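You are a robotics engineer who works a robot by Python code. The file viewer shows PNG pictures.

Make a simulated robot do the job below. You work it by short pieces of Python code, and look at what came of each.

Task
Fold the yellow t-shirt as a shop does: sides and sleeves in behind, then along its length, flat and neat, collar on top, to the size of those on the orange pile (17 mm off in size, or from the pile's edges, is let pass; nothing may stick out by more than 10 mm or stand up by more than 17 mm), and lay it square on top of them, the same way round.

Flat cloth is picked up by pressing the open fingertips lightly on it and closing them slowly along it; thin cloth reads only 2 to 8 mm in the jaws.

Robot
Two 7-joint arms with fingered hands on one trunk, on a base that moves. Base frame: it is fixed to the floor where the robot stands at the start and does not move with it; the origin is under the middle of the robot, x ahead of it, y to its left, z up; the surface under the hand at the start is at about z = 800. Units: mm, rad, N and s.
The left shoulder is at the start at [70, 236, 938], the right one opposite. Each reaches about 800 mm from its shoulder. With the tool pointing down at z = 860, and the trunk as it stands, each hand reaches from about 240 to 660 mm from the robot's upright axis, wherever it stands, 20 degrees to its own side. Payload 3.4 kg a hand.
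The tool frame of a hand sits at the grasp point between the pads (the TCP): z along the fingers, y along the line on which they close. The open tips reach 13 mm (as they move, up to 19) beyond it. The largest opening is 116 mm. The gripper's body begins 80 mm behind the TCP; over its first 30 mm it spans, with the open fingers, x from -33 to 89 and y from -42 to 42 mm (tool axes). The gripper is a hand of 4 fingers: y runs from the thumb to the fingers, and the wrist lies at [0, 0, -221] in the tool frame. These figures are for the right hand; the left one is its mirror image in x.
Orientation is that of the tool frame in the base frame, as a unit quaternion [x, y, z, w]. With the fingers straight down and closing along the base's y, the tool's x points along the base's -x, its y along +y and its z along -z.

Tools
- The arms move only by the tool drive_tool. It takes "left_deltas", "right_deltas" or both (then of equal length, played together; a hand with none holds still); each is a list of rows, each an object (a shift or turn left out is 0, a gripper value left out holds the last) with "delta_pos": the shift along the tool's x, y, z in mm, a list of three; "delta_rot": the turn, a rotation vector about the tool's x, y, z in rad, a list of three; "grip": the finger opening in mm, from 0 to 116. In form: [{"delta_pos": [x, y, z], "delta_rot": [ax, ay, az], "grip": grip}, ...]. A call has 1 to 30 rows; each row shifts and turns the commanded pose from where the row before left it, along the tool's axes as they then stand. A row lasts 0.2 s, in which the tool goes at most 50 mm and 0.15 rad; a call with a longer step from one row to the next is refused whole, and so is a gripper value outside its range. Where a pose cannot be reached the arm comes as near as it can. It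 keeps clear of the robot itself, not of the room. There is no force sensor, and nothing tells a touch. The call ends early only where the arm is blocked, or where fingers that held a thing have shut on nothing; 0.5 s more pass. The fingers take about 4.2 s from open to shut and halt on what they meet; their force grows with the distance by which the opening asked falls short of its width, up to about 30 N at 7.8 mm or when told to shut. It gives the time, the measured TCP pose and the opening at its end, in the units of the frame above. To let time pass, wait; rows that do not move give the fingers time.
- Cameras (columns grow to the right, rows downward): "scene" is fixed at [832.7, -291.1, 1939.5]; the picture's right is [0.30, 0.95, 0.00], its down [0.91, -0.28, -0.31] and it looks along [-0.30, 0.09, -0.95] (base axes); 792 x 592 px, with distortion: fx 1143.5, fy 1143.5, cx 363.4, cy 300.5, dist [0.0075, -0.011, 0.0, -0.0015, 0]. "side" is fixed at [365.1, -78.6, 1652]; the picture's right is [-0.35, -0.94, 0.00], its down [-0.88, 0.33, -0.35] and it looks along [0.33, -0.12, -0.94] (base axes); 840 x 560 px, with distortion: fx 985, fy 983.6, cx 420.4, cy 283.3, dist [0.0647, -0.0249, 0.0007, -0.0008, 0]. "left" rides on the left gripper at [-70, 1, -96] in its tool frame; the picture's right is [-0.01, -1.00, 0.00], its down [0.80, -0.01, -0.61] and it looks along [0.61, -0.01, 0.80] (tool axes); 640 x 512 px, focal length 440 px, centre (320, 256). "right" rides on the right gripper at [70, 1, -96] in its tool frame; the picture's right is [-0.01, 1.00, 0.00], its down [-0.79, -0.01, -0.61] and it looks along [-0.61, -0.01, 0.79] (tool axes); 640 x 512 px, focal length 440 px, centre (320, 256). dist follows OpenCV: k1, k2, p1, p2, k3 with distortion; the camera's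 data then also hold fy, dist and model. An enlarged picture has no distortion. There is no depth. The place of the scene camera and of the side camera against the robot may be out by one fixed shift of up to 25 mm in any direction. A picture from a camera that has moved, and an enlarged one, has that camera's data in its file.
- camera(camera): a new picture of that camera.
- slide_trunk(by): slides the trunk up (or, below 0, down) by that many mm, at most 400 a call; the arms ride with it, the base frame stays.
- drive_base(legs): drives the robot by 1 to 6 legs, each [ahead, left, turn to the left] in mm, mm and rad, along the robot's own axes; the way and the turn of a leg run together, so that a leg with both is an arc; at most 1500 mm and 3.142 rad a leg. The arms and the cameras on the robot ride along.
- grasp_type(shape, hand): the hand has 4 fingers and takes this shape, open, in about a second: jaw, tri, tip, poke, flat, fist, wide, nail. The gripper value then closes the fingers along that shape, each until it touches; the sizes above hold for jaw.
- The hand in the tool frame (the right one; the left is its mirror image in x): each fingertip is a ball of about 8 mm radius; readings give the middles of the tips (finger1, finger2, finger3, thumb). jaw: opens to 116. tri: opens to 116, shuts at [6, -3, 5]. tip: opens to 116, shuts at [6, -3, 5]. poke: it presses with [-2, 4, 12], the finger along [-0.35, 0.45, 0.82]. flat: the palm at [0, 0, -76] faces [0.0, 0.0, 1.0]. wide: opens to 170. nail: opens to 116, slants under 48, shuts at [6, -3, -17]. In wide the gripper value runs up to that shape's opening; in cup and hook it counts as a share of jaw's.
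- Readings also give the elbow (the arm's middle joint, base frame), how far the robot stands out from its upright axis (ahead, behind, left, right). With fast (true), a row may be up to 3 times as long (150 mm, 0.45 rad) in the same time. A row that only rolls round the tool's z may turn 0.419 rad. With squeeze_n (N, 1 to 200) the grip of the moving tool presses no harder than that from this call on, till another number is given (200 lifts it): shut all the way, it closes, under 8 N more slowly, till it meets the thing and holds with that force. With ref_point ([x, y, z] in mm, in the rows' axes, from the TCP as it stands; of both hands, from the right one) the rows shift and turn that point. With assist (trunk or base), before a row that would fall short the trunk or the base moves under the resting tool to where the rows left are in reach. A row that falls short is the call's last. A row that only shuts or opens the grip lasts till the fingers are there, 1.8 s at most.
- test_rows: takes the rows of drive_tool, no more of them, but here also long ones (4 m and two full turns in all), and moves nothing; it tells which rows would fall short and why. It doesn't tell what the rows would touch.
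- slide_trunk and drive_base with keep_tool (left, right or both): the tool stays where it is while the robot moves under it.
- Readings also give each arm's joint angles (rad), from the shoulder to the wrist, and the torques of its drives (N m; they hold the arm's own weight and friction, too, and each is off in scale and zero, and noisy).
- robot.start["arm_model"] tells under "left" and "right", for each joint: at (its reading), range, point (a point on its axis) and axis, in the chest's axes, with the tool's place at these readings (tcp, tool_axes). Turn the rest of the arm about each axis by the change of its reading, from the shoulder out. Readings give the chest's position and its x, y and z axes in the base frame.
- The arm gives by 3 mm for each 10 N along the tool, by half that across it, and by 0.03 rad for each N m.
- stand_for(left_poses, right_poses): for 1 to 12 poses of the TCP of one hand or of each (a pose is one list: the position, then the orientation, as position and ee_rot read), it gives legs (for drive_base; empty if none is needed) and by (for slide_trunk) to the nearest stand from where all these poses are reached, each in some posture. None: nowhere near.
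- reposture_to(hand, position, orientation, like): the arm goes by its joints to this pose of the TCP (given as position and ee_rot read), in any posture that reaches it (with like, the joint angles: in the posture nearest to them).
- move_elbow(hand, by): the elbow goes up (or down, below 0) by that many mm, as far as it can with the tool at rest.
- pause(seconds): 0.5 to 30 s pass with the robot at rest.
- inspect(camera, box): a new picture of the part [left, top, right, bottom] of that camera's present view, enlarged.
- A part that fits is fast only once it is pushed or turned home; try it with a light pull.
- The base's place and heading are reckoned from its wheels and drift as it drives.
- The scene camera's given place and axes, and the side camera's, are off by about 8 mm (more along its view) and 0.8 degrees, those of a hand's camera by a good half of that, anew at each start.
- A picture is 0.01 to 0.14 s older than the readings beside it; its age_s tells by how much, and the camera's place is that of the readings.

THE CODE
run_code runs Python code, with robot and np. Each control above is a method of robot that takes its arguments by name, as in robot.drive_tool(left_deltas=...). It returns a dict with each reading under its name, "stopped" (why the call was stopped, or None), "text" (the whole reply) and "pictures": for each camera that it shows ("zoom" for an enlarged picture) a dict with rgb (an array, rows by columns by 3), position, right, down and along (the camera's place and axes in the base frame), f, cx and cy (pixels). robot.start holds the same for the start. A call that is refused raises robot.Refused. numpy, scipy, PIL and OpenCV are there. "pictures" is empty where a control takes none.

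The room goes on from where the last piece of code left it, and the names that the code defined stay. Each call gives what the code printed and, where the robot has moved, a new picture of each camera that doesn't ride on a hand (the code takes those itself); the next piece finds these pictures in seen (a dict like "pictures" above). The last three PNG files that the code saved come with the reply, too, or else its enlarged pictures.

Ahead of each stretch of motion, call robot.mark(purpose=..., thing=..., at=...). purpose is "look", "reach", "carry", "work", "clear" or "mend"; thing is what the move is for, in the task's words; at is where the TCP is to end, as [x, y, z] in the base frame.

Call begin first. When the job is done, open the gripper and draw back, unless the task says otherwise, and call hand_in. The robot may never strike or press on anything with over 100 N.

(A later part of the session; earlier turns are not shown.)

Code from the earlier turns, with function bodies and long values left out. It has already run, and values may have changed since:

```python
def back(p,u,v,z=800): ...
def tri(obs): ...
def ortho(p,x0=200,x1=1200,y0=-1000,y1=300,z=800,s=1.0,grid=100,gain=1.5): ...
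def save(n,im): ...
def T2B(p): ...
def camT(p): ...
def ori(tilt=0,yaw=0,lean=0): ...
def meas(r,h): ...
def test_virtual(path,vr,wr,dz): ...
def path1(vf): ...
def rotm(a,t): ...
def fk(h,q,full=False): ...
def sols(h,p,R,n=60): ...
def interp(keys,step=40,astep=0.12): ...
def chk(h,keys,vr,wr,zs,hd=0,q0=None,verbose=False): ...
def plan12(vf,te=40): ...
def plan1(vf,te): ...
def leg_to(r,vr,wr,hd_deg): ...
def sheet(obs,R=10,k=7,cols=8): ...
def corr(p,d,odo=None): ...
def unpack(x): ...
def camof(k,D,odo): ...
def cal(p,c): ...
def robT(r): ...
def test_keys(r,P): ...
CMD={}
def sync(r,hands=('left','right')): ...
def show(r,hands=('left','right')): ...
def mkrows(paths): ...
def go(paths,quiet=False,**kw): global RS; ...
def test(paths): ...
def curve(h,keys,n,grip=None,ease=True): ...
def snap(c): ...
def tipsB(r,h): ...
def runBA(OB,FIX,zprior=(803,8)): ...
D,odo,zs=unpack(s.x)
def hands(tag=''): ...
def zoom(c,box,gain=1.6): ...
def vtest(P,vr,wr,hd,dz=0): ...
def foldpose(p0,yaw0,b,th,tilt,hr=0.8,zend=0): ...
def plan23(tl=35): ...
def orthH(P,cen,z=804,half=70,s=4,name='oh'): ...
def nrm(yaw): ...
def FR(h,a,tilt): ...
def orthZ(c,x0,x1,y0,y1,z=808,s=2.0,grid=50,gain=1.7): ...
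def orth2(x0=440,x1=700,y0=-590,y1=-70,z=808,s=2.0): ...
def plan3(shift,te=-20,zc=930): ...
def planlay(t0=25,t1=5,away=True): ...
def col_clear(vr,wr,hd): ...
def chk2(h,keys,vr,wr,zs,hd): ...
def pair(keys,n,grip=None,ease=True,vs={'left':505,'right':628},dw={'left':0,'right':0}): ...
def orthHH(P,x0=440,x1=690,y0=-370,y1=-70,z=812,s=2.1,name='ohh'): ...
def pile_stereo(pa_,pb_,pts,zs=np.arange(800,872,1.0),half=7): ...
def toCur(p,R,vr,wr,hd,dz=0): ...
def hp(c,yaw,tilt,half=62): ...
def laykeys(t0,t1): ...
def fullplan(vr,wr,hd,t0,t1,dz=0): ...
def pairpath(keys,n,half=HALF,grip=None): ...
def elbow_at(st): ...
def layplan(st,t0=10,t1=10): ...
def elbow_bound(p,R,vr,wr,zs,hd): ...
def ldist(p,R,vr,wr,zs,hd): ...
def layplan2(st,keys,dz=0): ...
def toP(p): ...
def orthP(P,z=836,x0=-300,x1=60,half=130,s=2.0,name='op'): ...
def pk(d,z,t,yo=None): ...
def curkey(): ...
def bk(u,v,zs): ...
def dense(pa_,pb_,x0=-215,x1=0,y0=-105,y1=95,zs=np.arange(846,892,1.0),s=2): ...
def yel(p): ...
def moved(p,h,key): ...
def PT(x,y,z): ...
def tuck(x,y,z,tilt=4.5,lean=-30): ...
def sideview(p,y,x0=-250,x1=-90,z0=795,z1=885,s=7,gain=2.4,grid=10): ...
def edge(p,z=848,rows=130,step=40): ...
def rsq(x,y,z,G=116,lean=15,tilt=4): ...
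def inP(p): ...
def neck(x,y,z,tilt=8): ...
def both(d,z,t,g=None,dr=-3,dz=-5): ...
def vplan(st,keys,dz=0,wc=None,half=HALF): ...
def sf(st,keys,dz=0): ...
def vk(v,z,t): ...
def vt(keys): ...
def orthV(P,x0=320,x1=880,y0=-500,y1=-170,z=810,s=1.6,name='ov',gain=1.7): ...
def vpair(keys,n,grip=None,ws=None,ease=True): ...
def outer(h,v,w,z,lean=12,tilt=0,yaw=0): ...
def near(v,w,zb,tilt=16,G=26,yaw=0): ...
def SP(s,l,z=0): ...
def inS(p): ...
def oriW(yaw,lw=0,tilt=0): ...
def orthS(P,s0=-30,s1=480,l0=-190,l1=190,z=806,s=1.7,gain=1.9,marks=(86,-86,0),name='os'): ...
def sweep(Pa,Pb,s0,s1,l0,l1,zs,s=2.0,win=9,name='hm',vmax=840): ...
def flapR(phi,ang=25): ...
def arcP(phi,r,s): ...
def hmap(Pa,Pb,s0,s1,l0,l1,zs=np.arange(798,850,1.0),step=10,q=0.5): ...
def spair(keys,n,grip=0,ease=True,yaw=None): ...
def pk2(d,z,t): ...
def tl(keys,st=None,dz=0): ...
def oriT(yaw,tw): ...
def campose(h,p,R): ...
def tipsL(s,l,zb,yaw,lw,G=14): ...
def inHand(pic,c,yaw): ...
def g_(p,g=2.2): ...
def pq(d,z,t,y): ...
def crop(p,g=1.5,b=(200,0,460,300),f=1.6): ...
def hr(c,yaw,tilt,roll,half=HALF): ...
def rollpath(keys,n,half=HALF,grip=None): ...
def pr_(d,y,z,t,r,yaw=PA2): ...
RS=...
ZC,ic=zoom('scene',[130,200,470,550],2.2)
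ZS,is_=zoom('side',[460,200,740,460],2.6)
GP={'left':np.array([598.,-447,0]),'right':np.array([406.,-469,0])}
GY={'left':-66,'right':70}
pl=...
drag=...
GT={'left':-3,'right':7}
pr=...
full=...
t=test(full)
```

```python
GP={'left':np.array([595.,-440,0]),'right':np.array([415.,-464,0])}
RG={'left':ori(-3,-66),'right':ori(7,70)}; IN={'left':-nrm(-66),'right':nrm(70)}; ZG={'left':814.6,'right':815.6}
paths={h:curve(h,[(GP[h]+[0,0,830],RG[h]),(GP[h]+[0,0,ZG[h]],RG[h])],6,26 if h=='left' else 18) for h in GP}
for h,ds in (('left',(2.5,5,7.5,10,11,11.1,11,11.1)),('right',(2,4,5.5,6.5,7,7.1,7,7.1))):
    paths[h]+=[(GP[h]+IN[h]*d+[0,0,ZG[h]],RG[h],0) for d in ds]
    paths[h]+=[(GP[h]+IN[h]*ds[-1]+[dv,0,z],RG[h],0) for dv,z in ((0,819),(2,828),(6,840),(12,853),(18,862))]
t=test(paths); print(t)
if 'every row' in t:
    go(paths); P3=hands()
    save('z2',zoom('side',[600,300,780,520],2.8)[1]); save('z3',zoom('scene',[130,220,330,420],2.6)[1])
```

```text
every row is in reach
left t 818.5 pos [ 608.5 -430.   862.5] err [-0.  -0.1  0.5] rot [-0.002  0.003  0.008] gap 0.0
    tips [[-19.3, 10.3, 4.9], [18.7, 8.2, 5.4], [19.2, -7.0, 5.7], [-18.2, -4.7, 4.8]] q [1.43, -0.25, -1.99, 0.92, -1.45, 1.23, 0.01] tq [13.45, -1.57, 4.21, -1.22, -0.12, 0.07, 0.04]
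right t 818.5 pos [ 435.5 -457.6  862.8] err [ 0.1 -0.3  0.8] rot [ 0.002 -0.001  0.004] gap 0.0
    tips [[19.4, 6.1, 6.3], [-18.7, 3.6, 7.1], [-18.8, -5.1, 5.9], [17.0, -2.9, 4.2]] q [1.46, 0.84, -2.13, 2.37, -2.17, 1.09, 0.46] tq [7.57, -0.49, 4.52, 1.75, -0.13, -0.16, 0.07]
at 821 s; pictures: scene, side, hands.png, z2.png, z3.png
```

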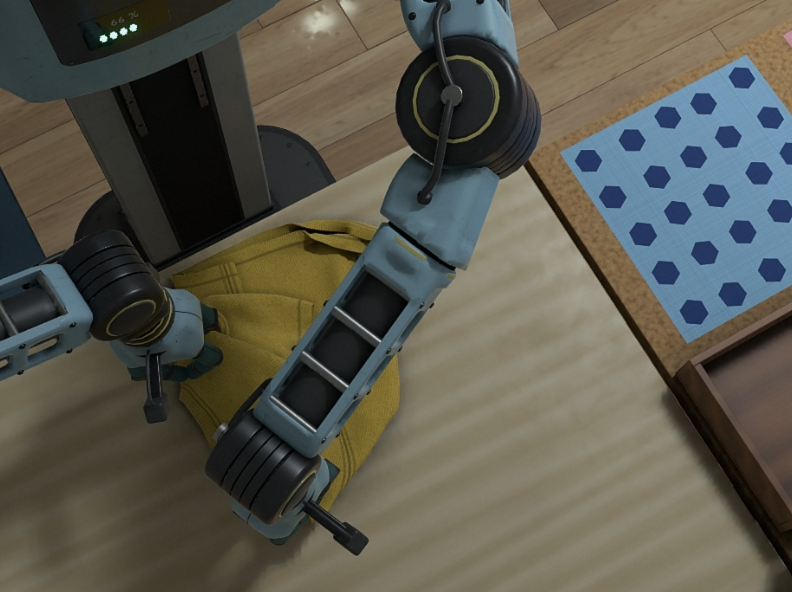

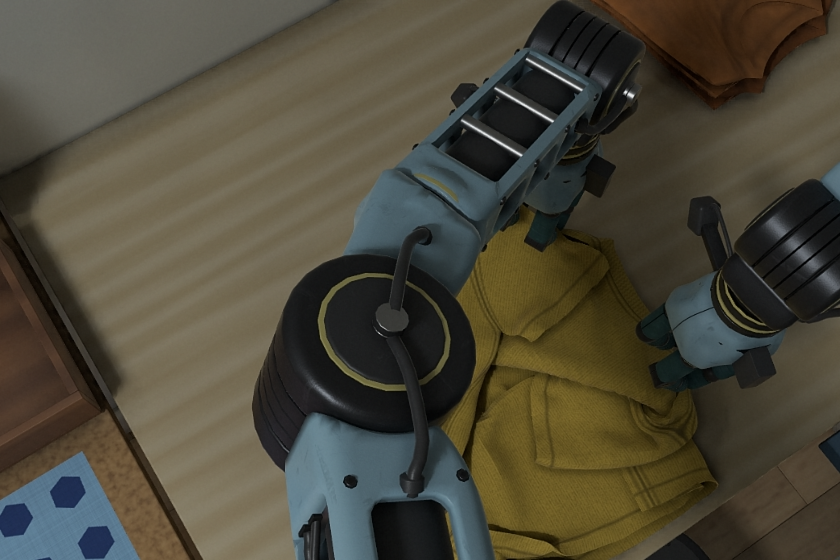

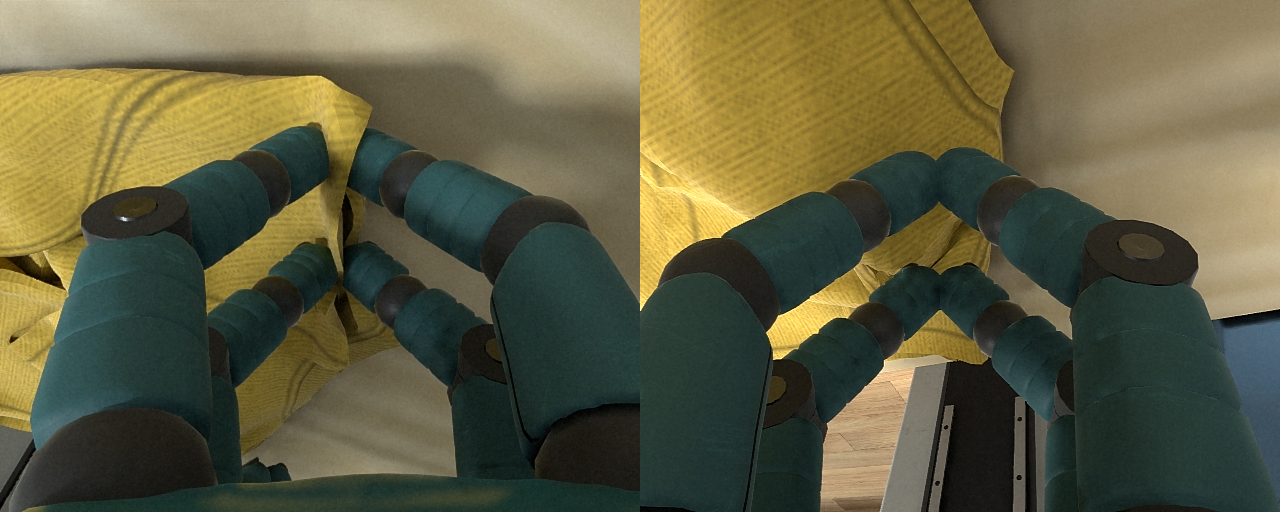

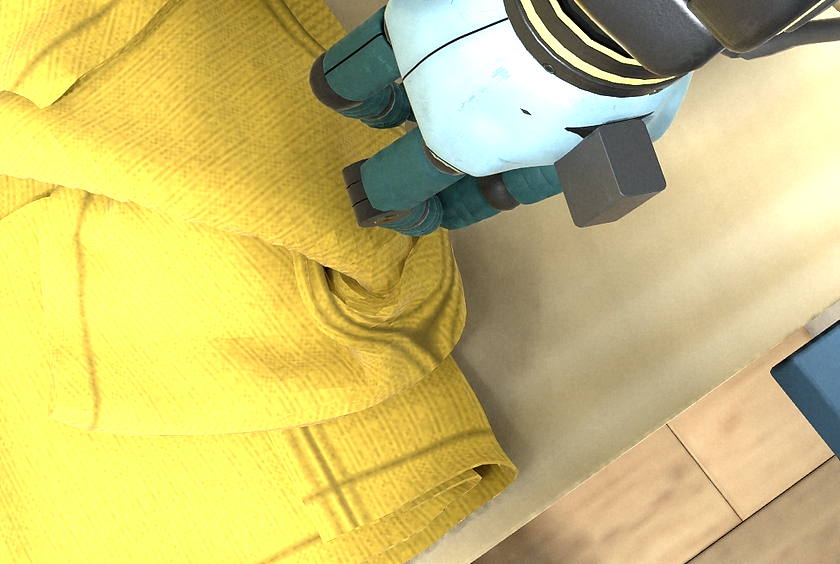

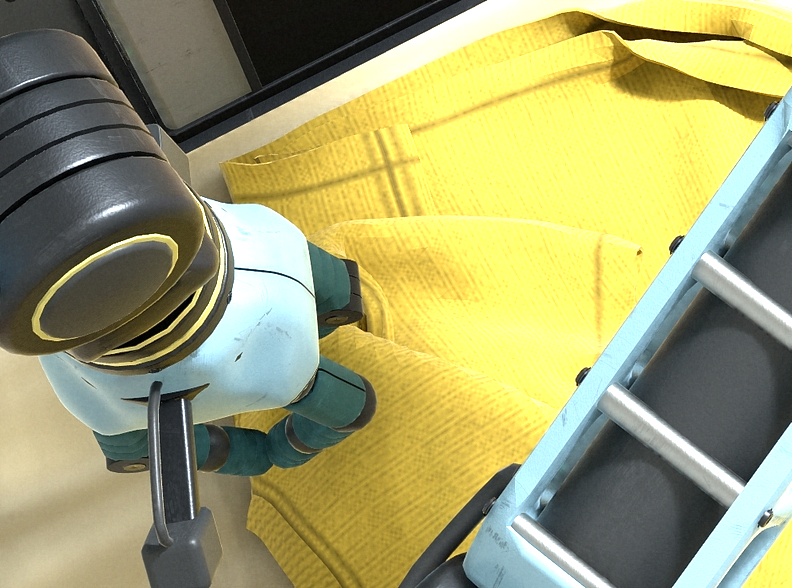

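```python
OFF=np.array([1.,7.,0])
_cal0=cal
def cal(p,c):
    q=camT(corr(p,D[c]))
    if c in ('side','scene'): q['position']=np.array(q['position'])+OFF
    return q
ZS,_=zoom('side',[600,300,780,520],2.8); R_=P3['right']
print([back(ZS,u,v,808).round(1)[:2].tolist() for u,v in ((515,470),(455,355),(465,310),(450,232))])
save('oh',np.hstack([ortho(p,x0=330,x1=500,y0=-500,y1=-380,z=808,s=3.6,grid=20,gain=g) for p,g in ((ZS,2.2),(R_,1.5),(snap('scene'),2.0))]))
print(pile_stereo(R_,ZS,[(445,-440),(455,-425),(380,-425),(350,-410)],zs=np.arange(800,845,1.0),half=7))
```

```text
[[336.3, -436.0], [377.7, -442.8], [388.2, -455.2], [412.6, -467.7]]
[(445, -440, 842.0, 0.31), (455, -425, 822.0, 0.17), (380, -425, 825.0, 0.14), (350, -410, 826.0, 0.43)]
at 825 s; pictures: oh.png
```

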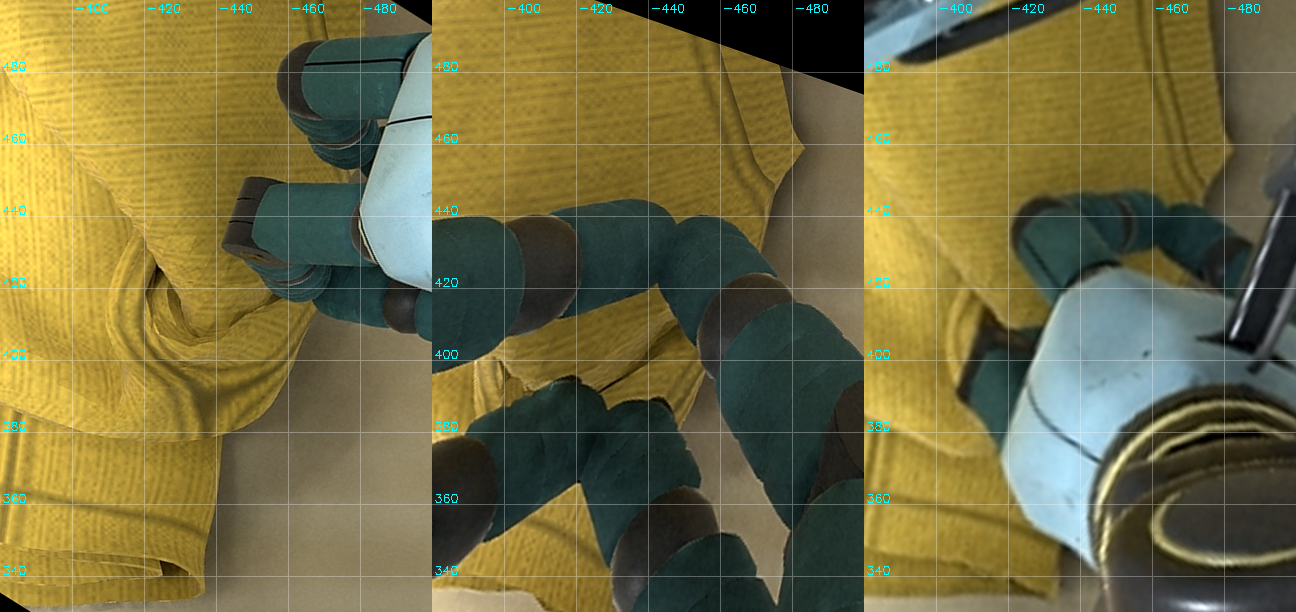

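```python
G_=np.array([444.,-468,0]); Rg=ori(1.5,78); n_=nrm(78)
pr=[CMD['right']+(26,)]*0+curve('right',[(G_+[-2,2,850],ori(4,75)),(G_+[0,0,828],Rg),(G_+[0,0,813.4],Rg)],9,26)
pr+=[(G_+n_*d+[0,0,813.2],Rg,0) for d in (1,2,3,4,4.5,4.6,4.5,4.6)]
pr+=[(G_+n_*4.5+[dv,dw,z],Rg,0) for dv,dw,z in ((0,0,817),(1,0,826),(3,-1,838),(7,-2,851),(12,-3,862))]
t=test({'right':pr}); print(t)
if 'every row' in t:
    go({'right':pr}); P3=hands()
    save('z2',zoom('side',[600,280,780,520],2.6)[1])
```

```text
every row is in reach
time: 834.2
left_position: [685.5, -290.7, 862.6]
left_ee_rot: [-0.314, 0.949, 0.024, -0.01]
left_finger_gap: 0.0
left_shape: jaw
left_fingertips: [[-19.3, 10.3, 4.9], [18.7, 8.2, 5.4], [19.2, -7.0, 5.7], [-18.2, -4.7, 4.8]]
left_joint angles: [1.429, -0.244, -1.984, 0.932, -1.45, 1.236, 0.017]
left_joint torques: [13.77, -1.33, 4.69, -1.1, -0.12, 0.07, 0.01]
left_elbow: [502.0, -86.0, 1196.0]
right_position: [545.9, -358.4, 862.4]
right_ee_rot: [1.0, 0.004, 0.002, -0.012]
right_finger_gap: 0.0
right_shape: jaw
right_fingertips: [[18.9, 6.1, 4.9], [-18.9, 7.2, 5.1], [-19.4, -7.0, 5.1], [17.9, -7.2, 5.1]]
right_joint angles: [1.52, 0.768, -2.126, 2.269, -2.019, 1.134, 0.264]
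right_joint torques: [7.86, -0.54, 4.73, 1.23, -0.11, -0.12, 0.09]
right_elbow: [588.0, -634.0, 1218.0]
right joints allow a turn about the tool's z of: [2.967, -3.491]
trunk travel left (down, up): [-751.0, 189.0]
robot x, y, heading: [224.6, -301.3, 0.23]
stands out: [550.0, 260.0, 300.0, 480.0]
chest position: [223.0, -301.7, 1243.8]
chest axes: [[0.9732, 0.2297, -0.0028], [-0.2297, 0.9733, 0.0012], [0.003, -0.0005, 1.0]]
stopped in row 22 (right hand): the held thing left the tool; the commanded pose is now the measured one
STOPPED stopped in row 22 (right hand): the held thing left the tool; the commanded pose is now the measured one
right t 834.2 pos [ 457.  -466.5  862.4] err [21.6 -9.1  0.4] rot [-0.096  0.023  0.142] gap 0.0
    tips [[18.9, 6.1, 4.9], [-18.9, 7.2, 5.1], [-19.4, -7.0, 5.1], [17.9, -7.2, 5.1]] q [1.52, 0.77, -2.13, 2.27, -2.02, 1.13, 0.26] tq [7.86, -0.54, 4.73, 1.23, -0.11, -0.12, 0.09]
at 834 s; pictures: scene, side, hands.png, z2.png
```

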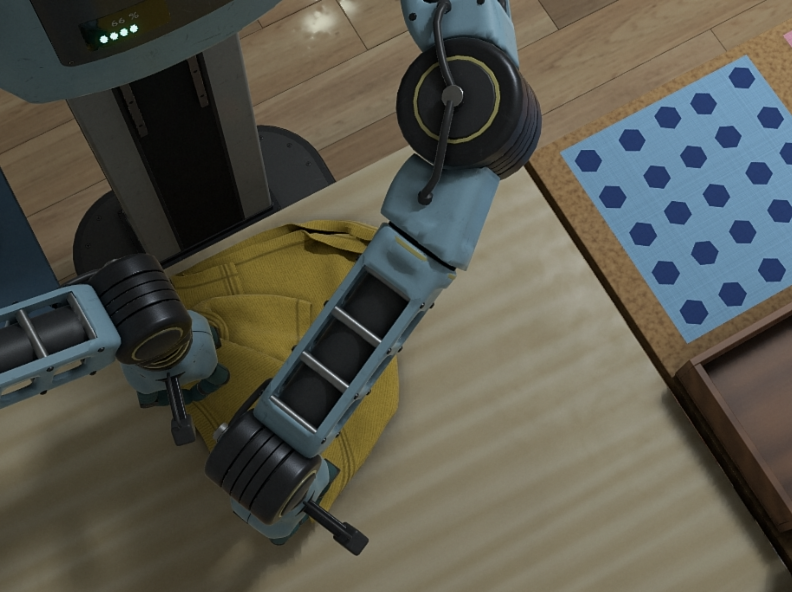

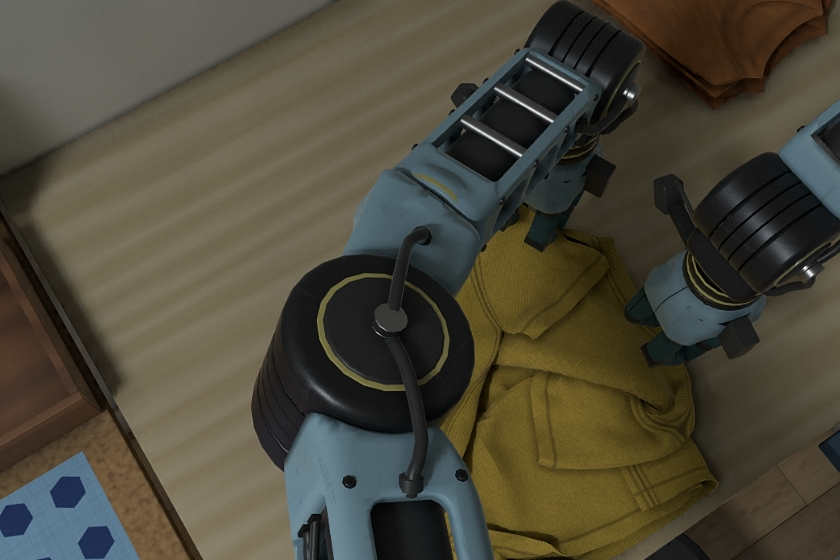

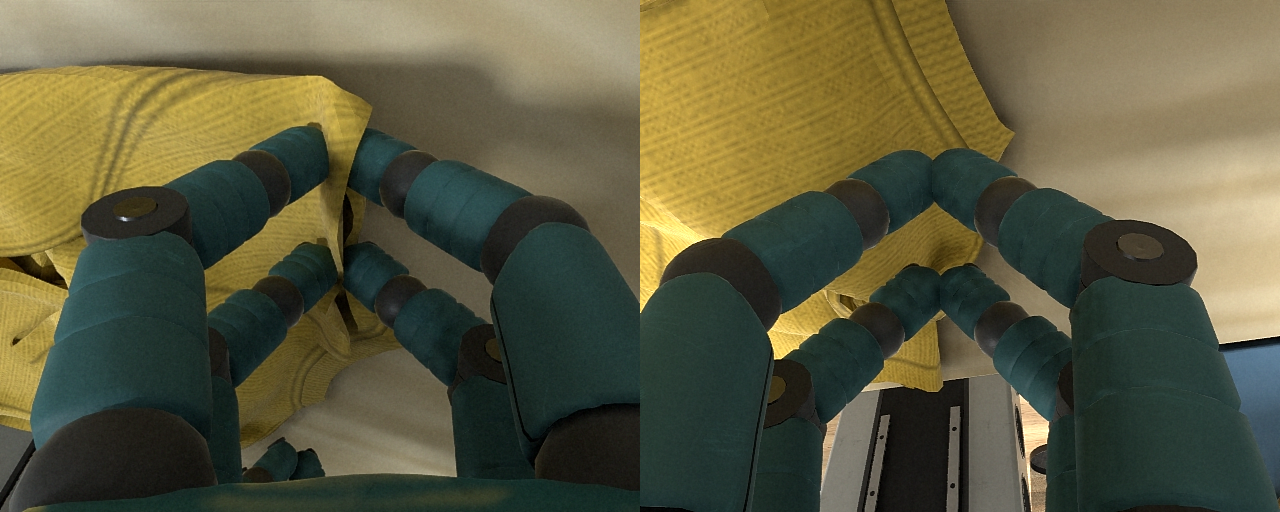

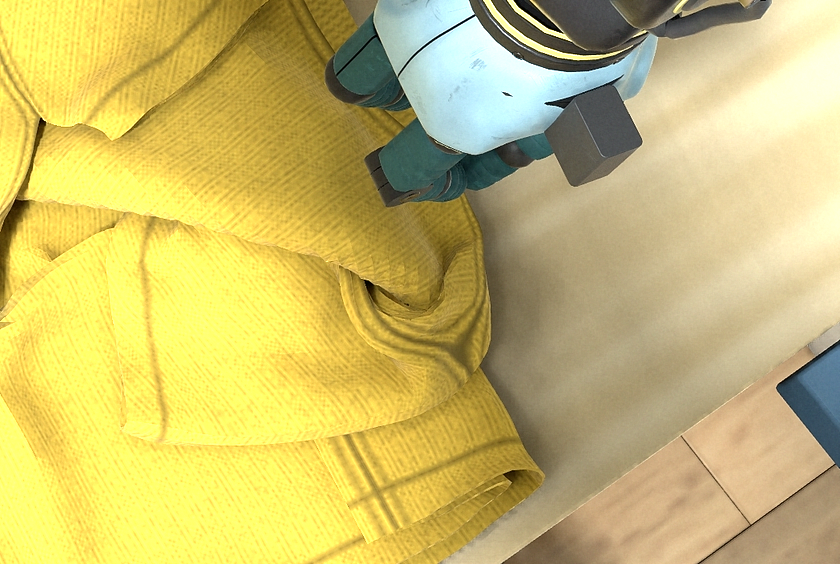

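```python
pr=curve('right',[([414,-456,866],ori(2,64))],6,30)
t=test({'right':pr}); print(t)
if 'every row' in t:
    go({'right':pr}); R_=snap('right'); ZS,is_=zoom('side',[620,340,760,480],2.3)
    ZR,ir=zoom('right',[130,60,450,400],1.7)
    save('z1',ir); save('z2',is_)
```

```text
every row is in reach
right t 836.2 pos [ 414.5 -455.9  866.2] err [0.5 0.1 0.2] rot [-0.001 -0.002  0.001] gap 29.8
    tips [[19.5, 23.1, 4.6], [-18.9, 23.5, 4.8], [-18.4, -22.6, 4.6], [18.1, -23.6, 4.7]] q [1.44, 0.76, -2.1, 2.39, -2.14, 1.21, 0.66] tq [7.82, 0.43, 4.4, 2.1, -0.03, -0.03, 0.1]
at 836 s; pictures: scene, side, z1.png, z2.png
```

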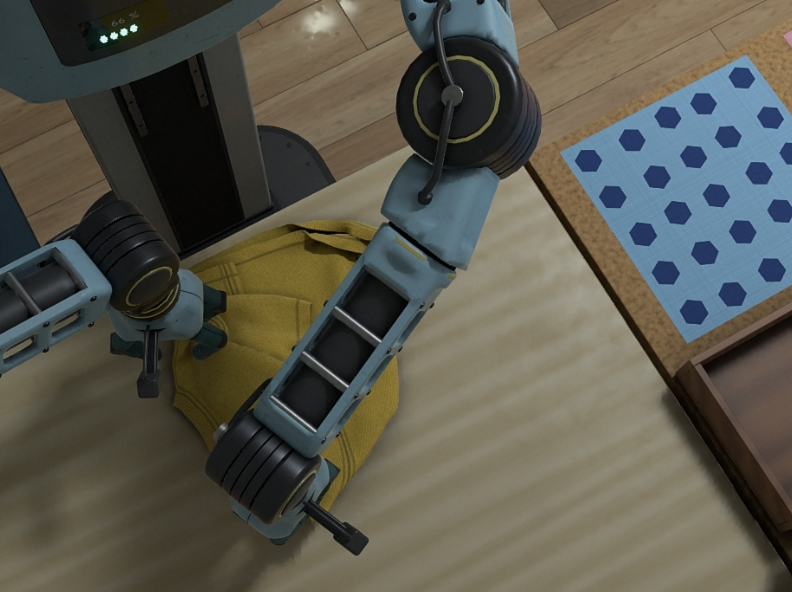

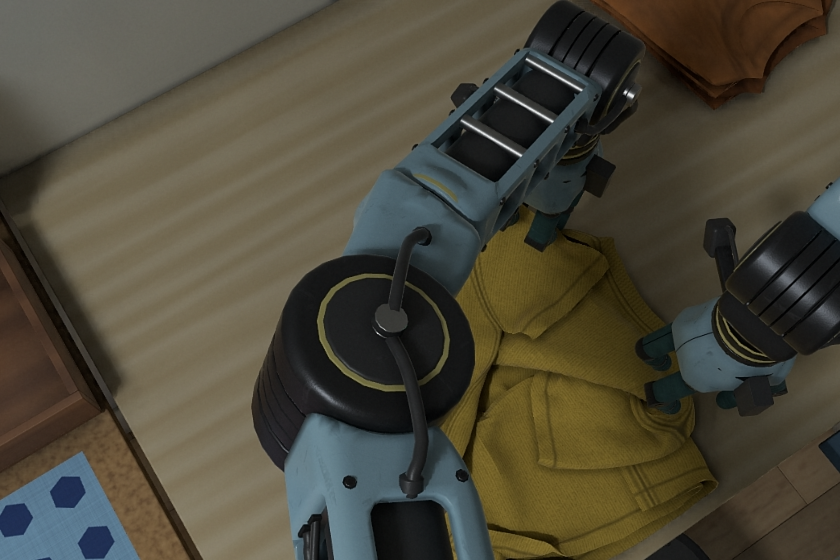

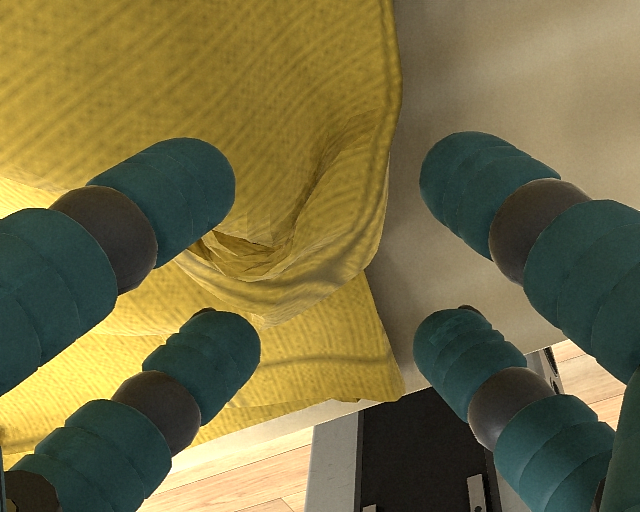

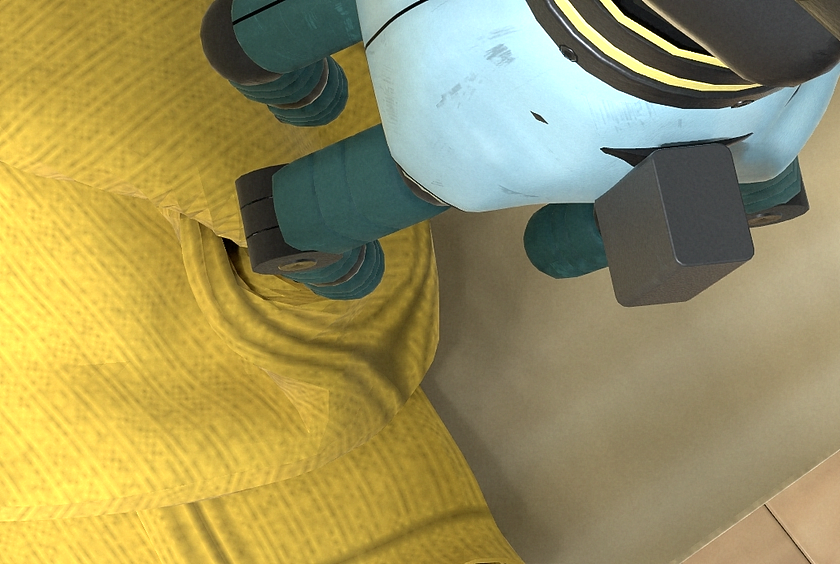

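```python
print('T',tri([(ZS,385,372),(ZR,338,268)]))
print('armhole',tri([(ZS,222,320),(ZR,195,272)]))
print('hem stitch at fold',tri([(ZS,490,512),(ZR,393,360)]))
for z in (806,812,818,824): print(z,[back(ZR,u,v,z).round()[:2].tolist() for u,v in ((400,80),(388,170),(380,240),(364,272),(320,175),(280,255))])
```

```text
T (array([ 386.288, -436.685,  812.813]), [1.3603056405094065, 1.360305640509397])
armhole (array([ 411.352, -409.754,  828.33 ]), [3.1121494053605216, 3.1121494053606598])
hem stitch at fold (array([ 350.595, -436.536,  814.9  ]), [1.2874181337104935, 1.2874181337104467])
806 [[423.0, -473.0], [403.0, -461.0], [384.0, -450.0], [377.0, -441.0], [409.0, -444.0], [392.0, -422.0]]
812 [[425.0, -474.0], [406.0, -462.0], [388.0, -451.0], [380.0, -443.0], [412.0, -446.0], [395.0, -425.0]]
818 [[427.0, -475.0], [408.0, -463.0], [391.0, -453.0], [384.0, -445.0], [414.0, -448.0], [398.0, -428.0]]
824 [[429.0, -476.0], [411.0, -465.0], [395.0, -455.0], [388.0, -447.0], [417.0, -450.0], [402.0, -431.0]]
at 836 s; pictures: none, as the robot has not moved
```

```python
robot.mark(purpose='mend',thing='yellow t-shirt, draw its shoulders off the hem',at=T2B([690,-458,862]).tolist())
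v0,w0,_,h0=robT(RS)
RS=robot.drive_base(legs=[leg_to(RS,v0+82,w0-30,h0)]); print(RS['stopped'],robT(RS)); sync(RS); show(RS)
P3=hands(); R_=P3['right']
ZC,ic=zoom('scene',[130,200,470,592],2.2); ZS,is_=zoom('side',[480,150,780,500],2.4)
orthV([ZS,ZC,R_],x0=320,x1=730,y0=-540,y1=-330,s=2.0,z=806,gain=2.0)
```

```text
None (np.float64(229.95988902895755), np.float64(-372.3351842598139), 1243.9, np.float64(0.820733508495851))
left t 838.1 pos [ 688.8 -460.1  863.1] err [0. 0. 0.] rot [0. 0. 0.] gap 0.0
    tips [[-19.3, 10.3, 4.9], [18.7, 8.2, 5.4], [19.2, -7.0, 5.7], [-18.2, -4.7, 4.8]] q [1.43, -0.24, -1.98, 0.93, -1.45, 1.24, 0.02] tq [13.16, -1.99, 4.73, -1.35, 0.0, 0.11, 0.03]
right t 838.1 pos [ 494.8 -486.   866.4] err [0. 0. 0.] rot [0. 0. 0.] gap 29.8
    tips [[19.5, 23.1, 4.6], [-18.9, 23.5, 4.8], [-18.4, -22.6, 4.6], [18.1, -23.6, 4.7]] q [1.44, 0.76, -2.1, 2.39, -2.14, 1.21, 0.66] tq [7.28, 0.19, 4.31, 1.73, -0.04, -0.2, 0.05]
at 840 s; pictures: scene, side, hands.png, ov.png
```

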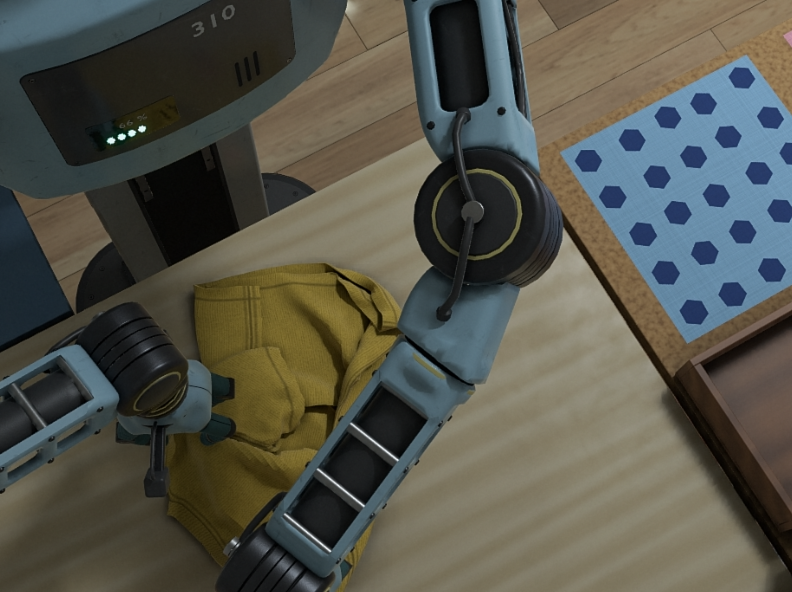

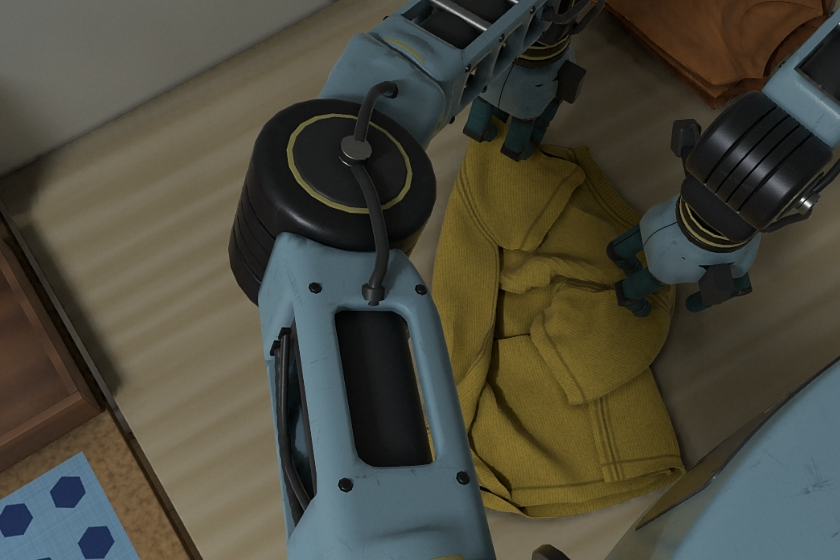

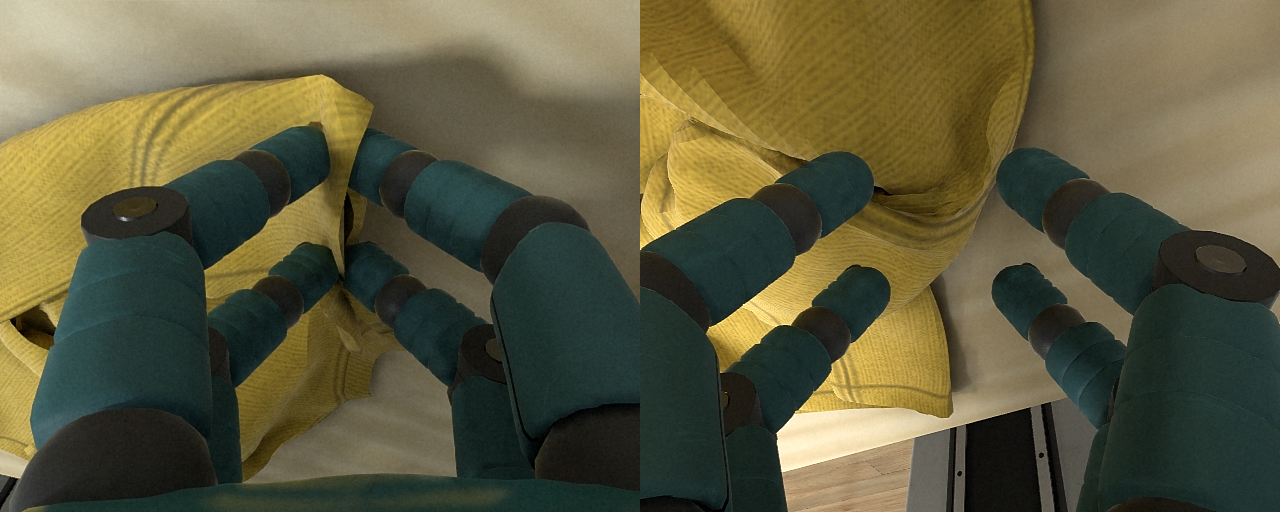

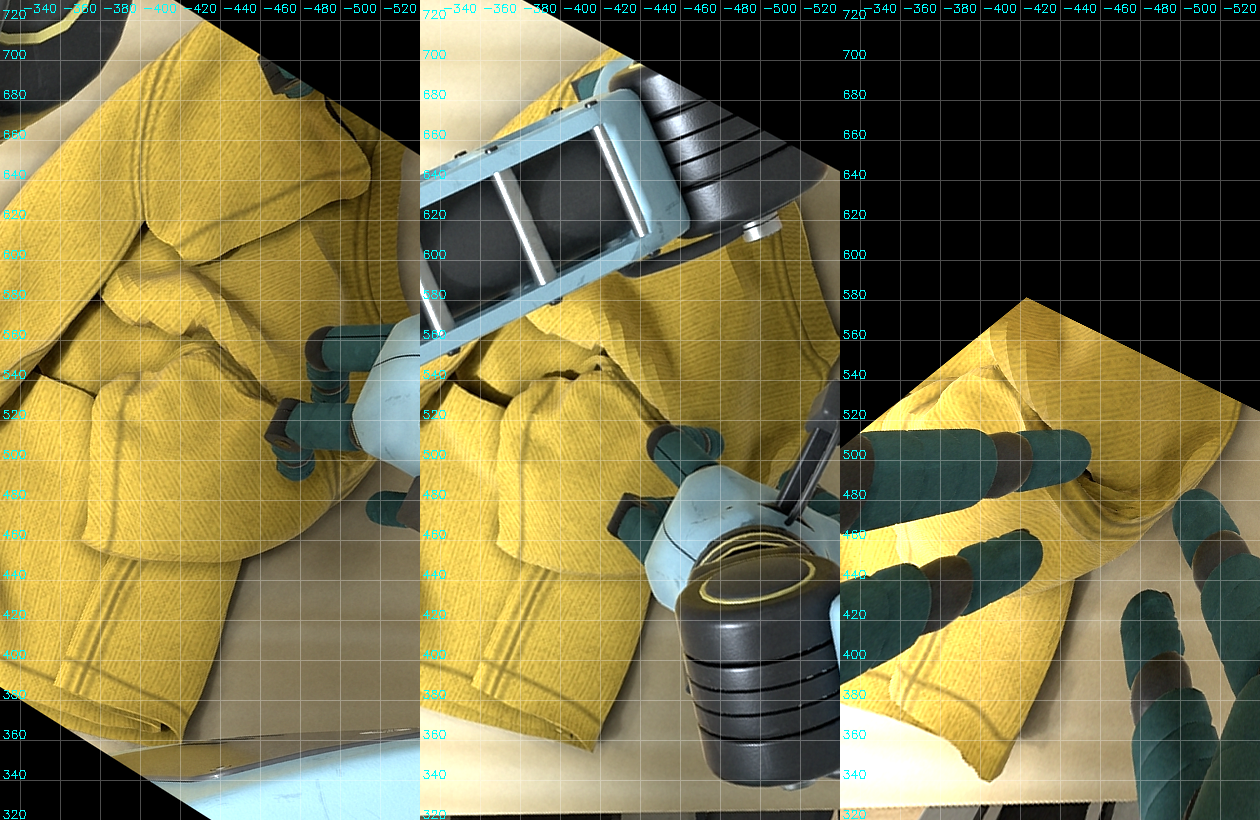

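```python
G_=np.array([508.,-510,0]); Rg=ori(1.5,56); n_=nrm(56)
robot.mark(purpose='mend',thing='right shoulder seam of the yellow t-shirt',at=T2B(G_+[0,0,813]).tolist())
pr=curve('right',[(G_+[-1,2,846],ori(2,58)),(G_+[0,0,828],Rg),(G_+[0,0,813.4],Rg)],9,30)
t=test({'right':pr}); print(t)
if 'every row' in t:
    go({'right':pr}); R_=snap('right'); save('r',np.clip(R_['rgb']*1.6,0,255).astype(np.uint8))
```

```text
every row is in reach
right t 842.9 pos [ 508.4 -509.7  815.3] err [0.4 0.3 1.9] rot [ 0.004 -0.003  0.002] gap 29.9
    tips [[19.5, 23.1, 4.6], [-18.9, 23.5, 4.8], [-18.4, -22.6, 4.6], [20.1, -21.8, 4.1]] q [1.33, 0.81, -2.15, 2.26, -2.25, 1.12, 0.7] tq [5.7, 0.21, 2.98, 0.65, -0.2, 0.13, 0.12]
at 843 s; pictures: scene, side, r.png
```

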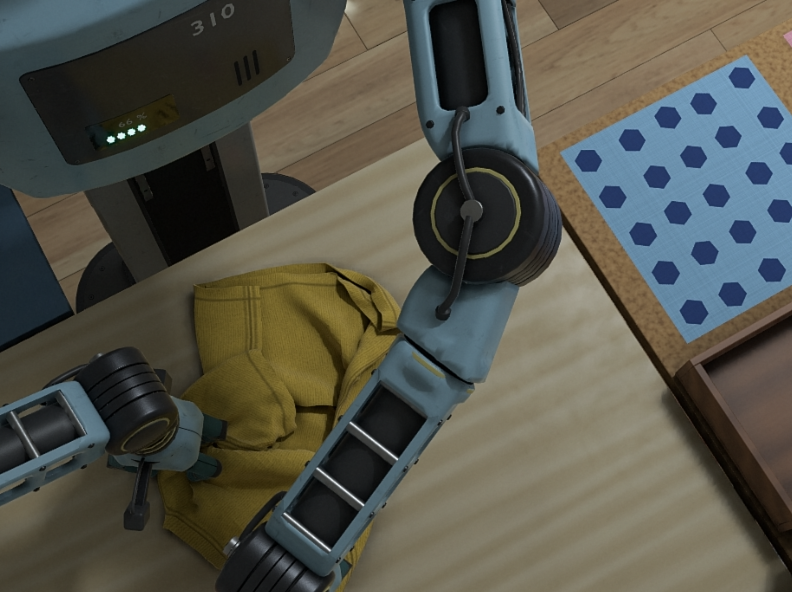

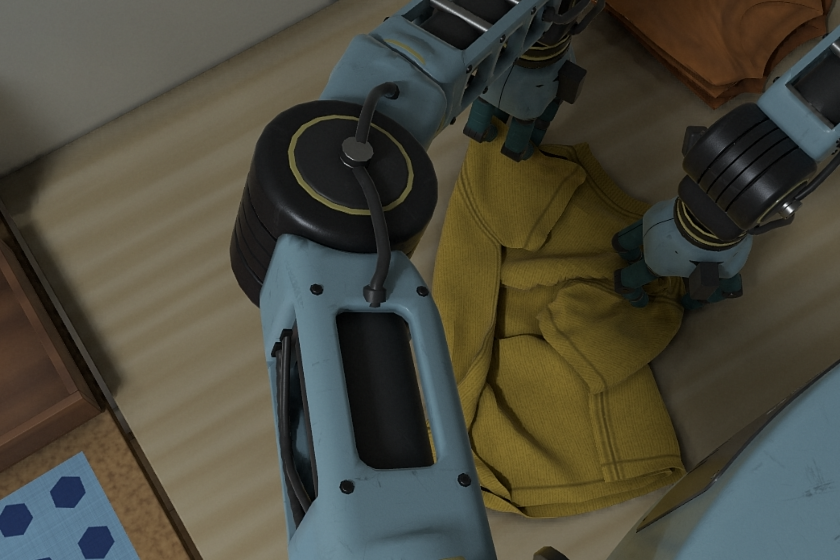

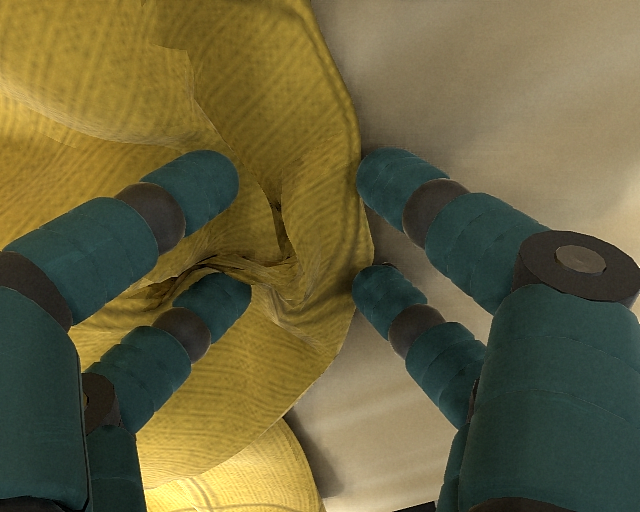

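```python
pr=[(G_+n_*d+[0,0,814.6],Rg,0) for d in (1.5,3,4.5,6,7.5,8.5,8.6,8.5,8.6)]
pr+=[(G_+n_*8.5+[dv,dw,z],Rg,0) for dv,dw,z in ((0,0,818),(1,0,827),(3,-1,839),(7,-2,852),(12,-3,863))]
go({'right':pr}); P3=hands()
save('z2',zoom('side',[480,150,780,500],2.4)[1])
```

```text
right t 850.9 pos [ 525.1 -506.1  863. ] err [ 0.4 -0.1  0. ] rot [0.001 0.001 0.002] gap 0.0
    tips [[18.0, 6.3, 6.3], [-18.8, 8.8, 5.9], [-18.5, -8.6, 5.5], [19.1, -9.0, 4.6]] q [1.45, 0.84, -2.08, 2.32, -2.09, 1.19, 0.64] tq [8.04, 0.6, 4.55, 1.99, -0.03, -0.02, 0.06]
at 851 s; pictures: scene, side, hands.png, z2.png
```

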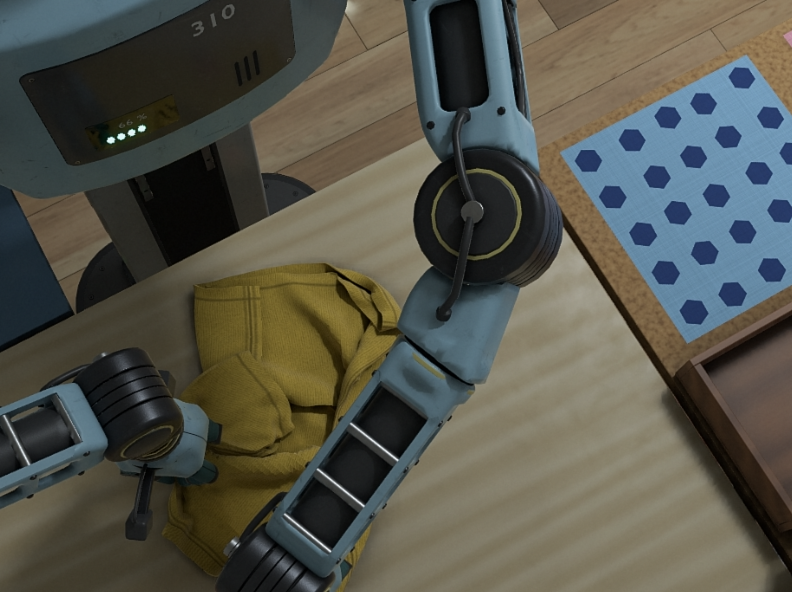

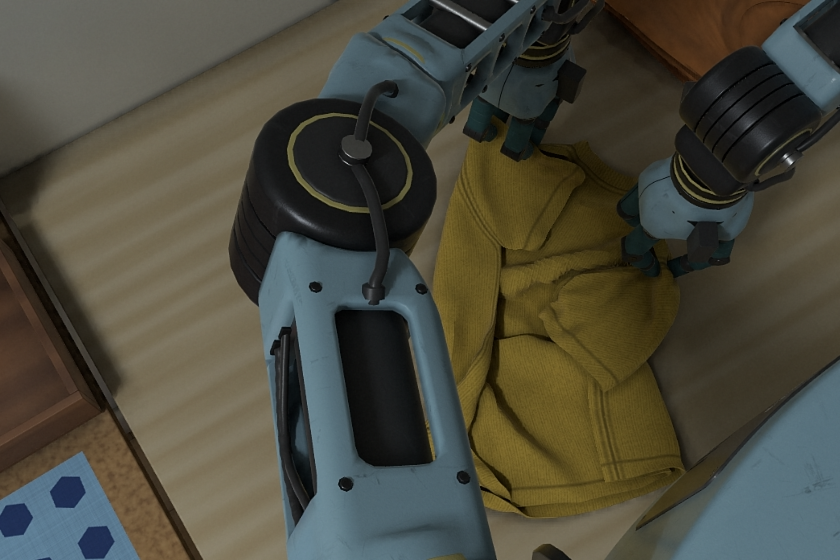

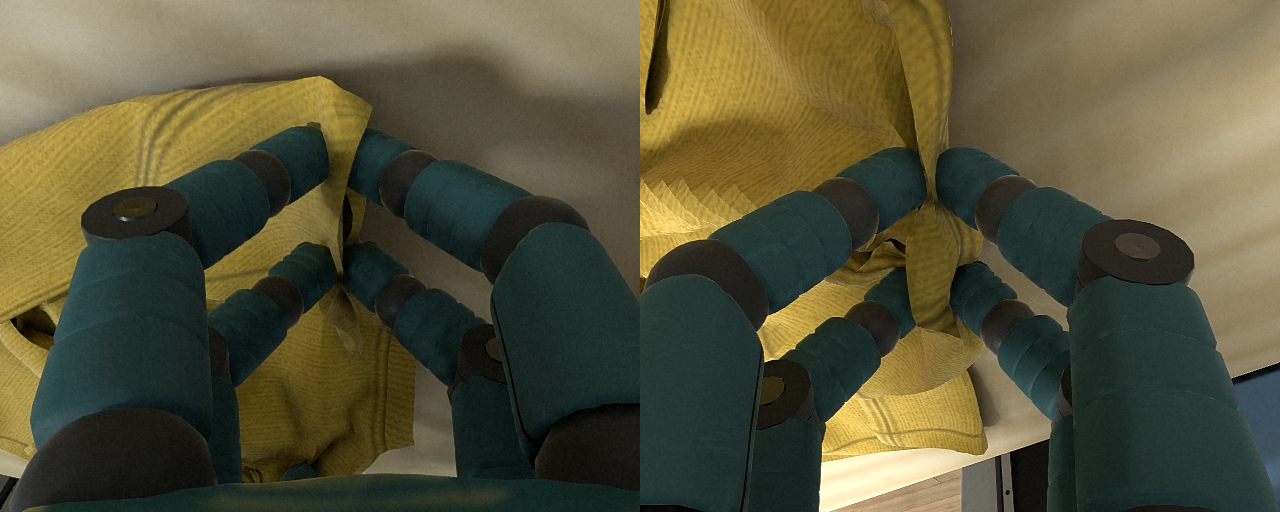

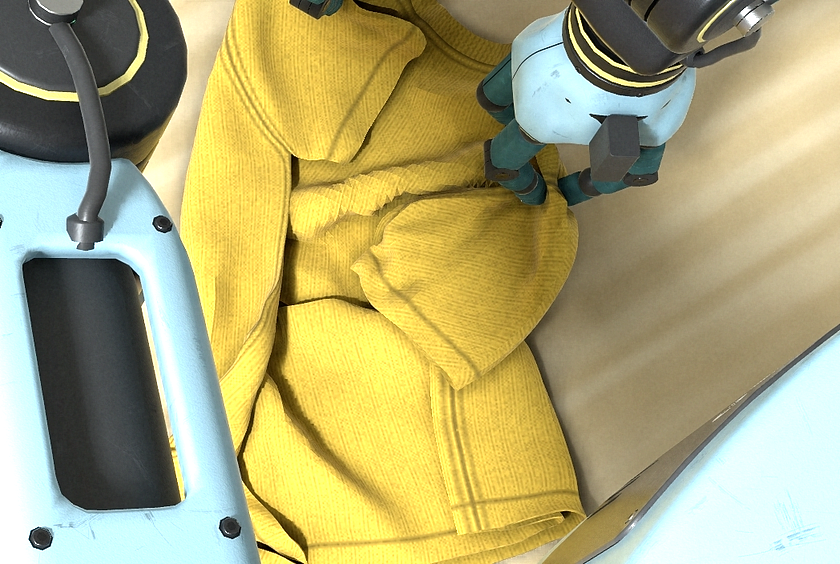

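```python
robot.mark(purpose='mend',thing='yellow t-shirt, draw it straight by its shoulders',at=T2B([815,-242,850]).tolist())
pl=curve('left',[([710,-368,915],ori(0,-38)),([714,-287,958],ori(0,-8)),([745,-248,930],ori(2,14)),([800,-242,868],ori(3,22))],20,0)
pr=curve('right',[([600,-515,922],ori(0,88)),([670,-482,962],ori(0,122)),([740,-463,932],ori(-2,144)),([797,-462,868],ori(-3,153))],20,0)
t=test({'left':pl,'right':pr}); print(t)
if 'every row' in t:
    go({'left':pl,'right':pr}); P3=hands()
    ZC,ic=zoom('scene',[170,230,560,592],2.2); ZS,is_=zoom('side',[250,70,720,540],2.4)
    orthV([ZS,ZC],x0=320,x1=860,y0=-520,y1=-180,s=1.7,z=806,gain=2.0)
```

```text
every row is in reach
left t 856.5 pos [ 801.1 -242.   867.1] err [ 1.1 -0.  -0.9] rot [ 0.001  0.002 -0.004] gap 0.0
    tips [[-19.3, 10.3, 4.9], [18.7, 6.3, 4.7], [18.6, -5.3, 5.0], [-17.9, -4.2, 5.3]] q [1.5, 0.28, -2.02, 1.07, -1.44, 1.11, 1.15] tq [15.15, -0.42, 4.9, -1.75, -0.28, 0.2, 0.01]
right t 856.5 pos [ 797.7 -462.4  868.8] err [ 0.7 -0.4  0.8] rot [ 0.    -0.002 -0.002] gap 0.0
    tips [[18.7, 6.3, 4.2], [-18.1, 7.9, 6.2], [-18.5, -8.6, 5.5], [20.1, -8.0, 3.3]] q [1.44, 0.27, -1.89, 1.09, -1.58, 1.18, -1.8] tq [13.23, -0.31, 5.11, -1.1, -0.22, 0.02, -0.02]
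at 857 s; pictures: scene, side, hands.png, ov.png
```

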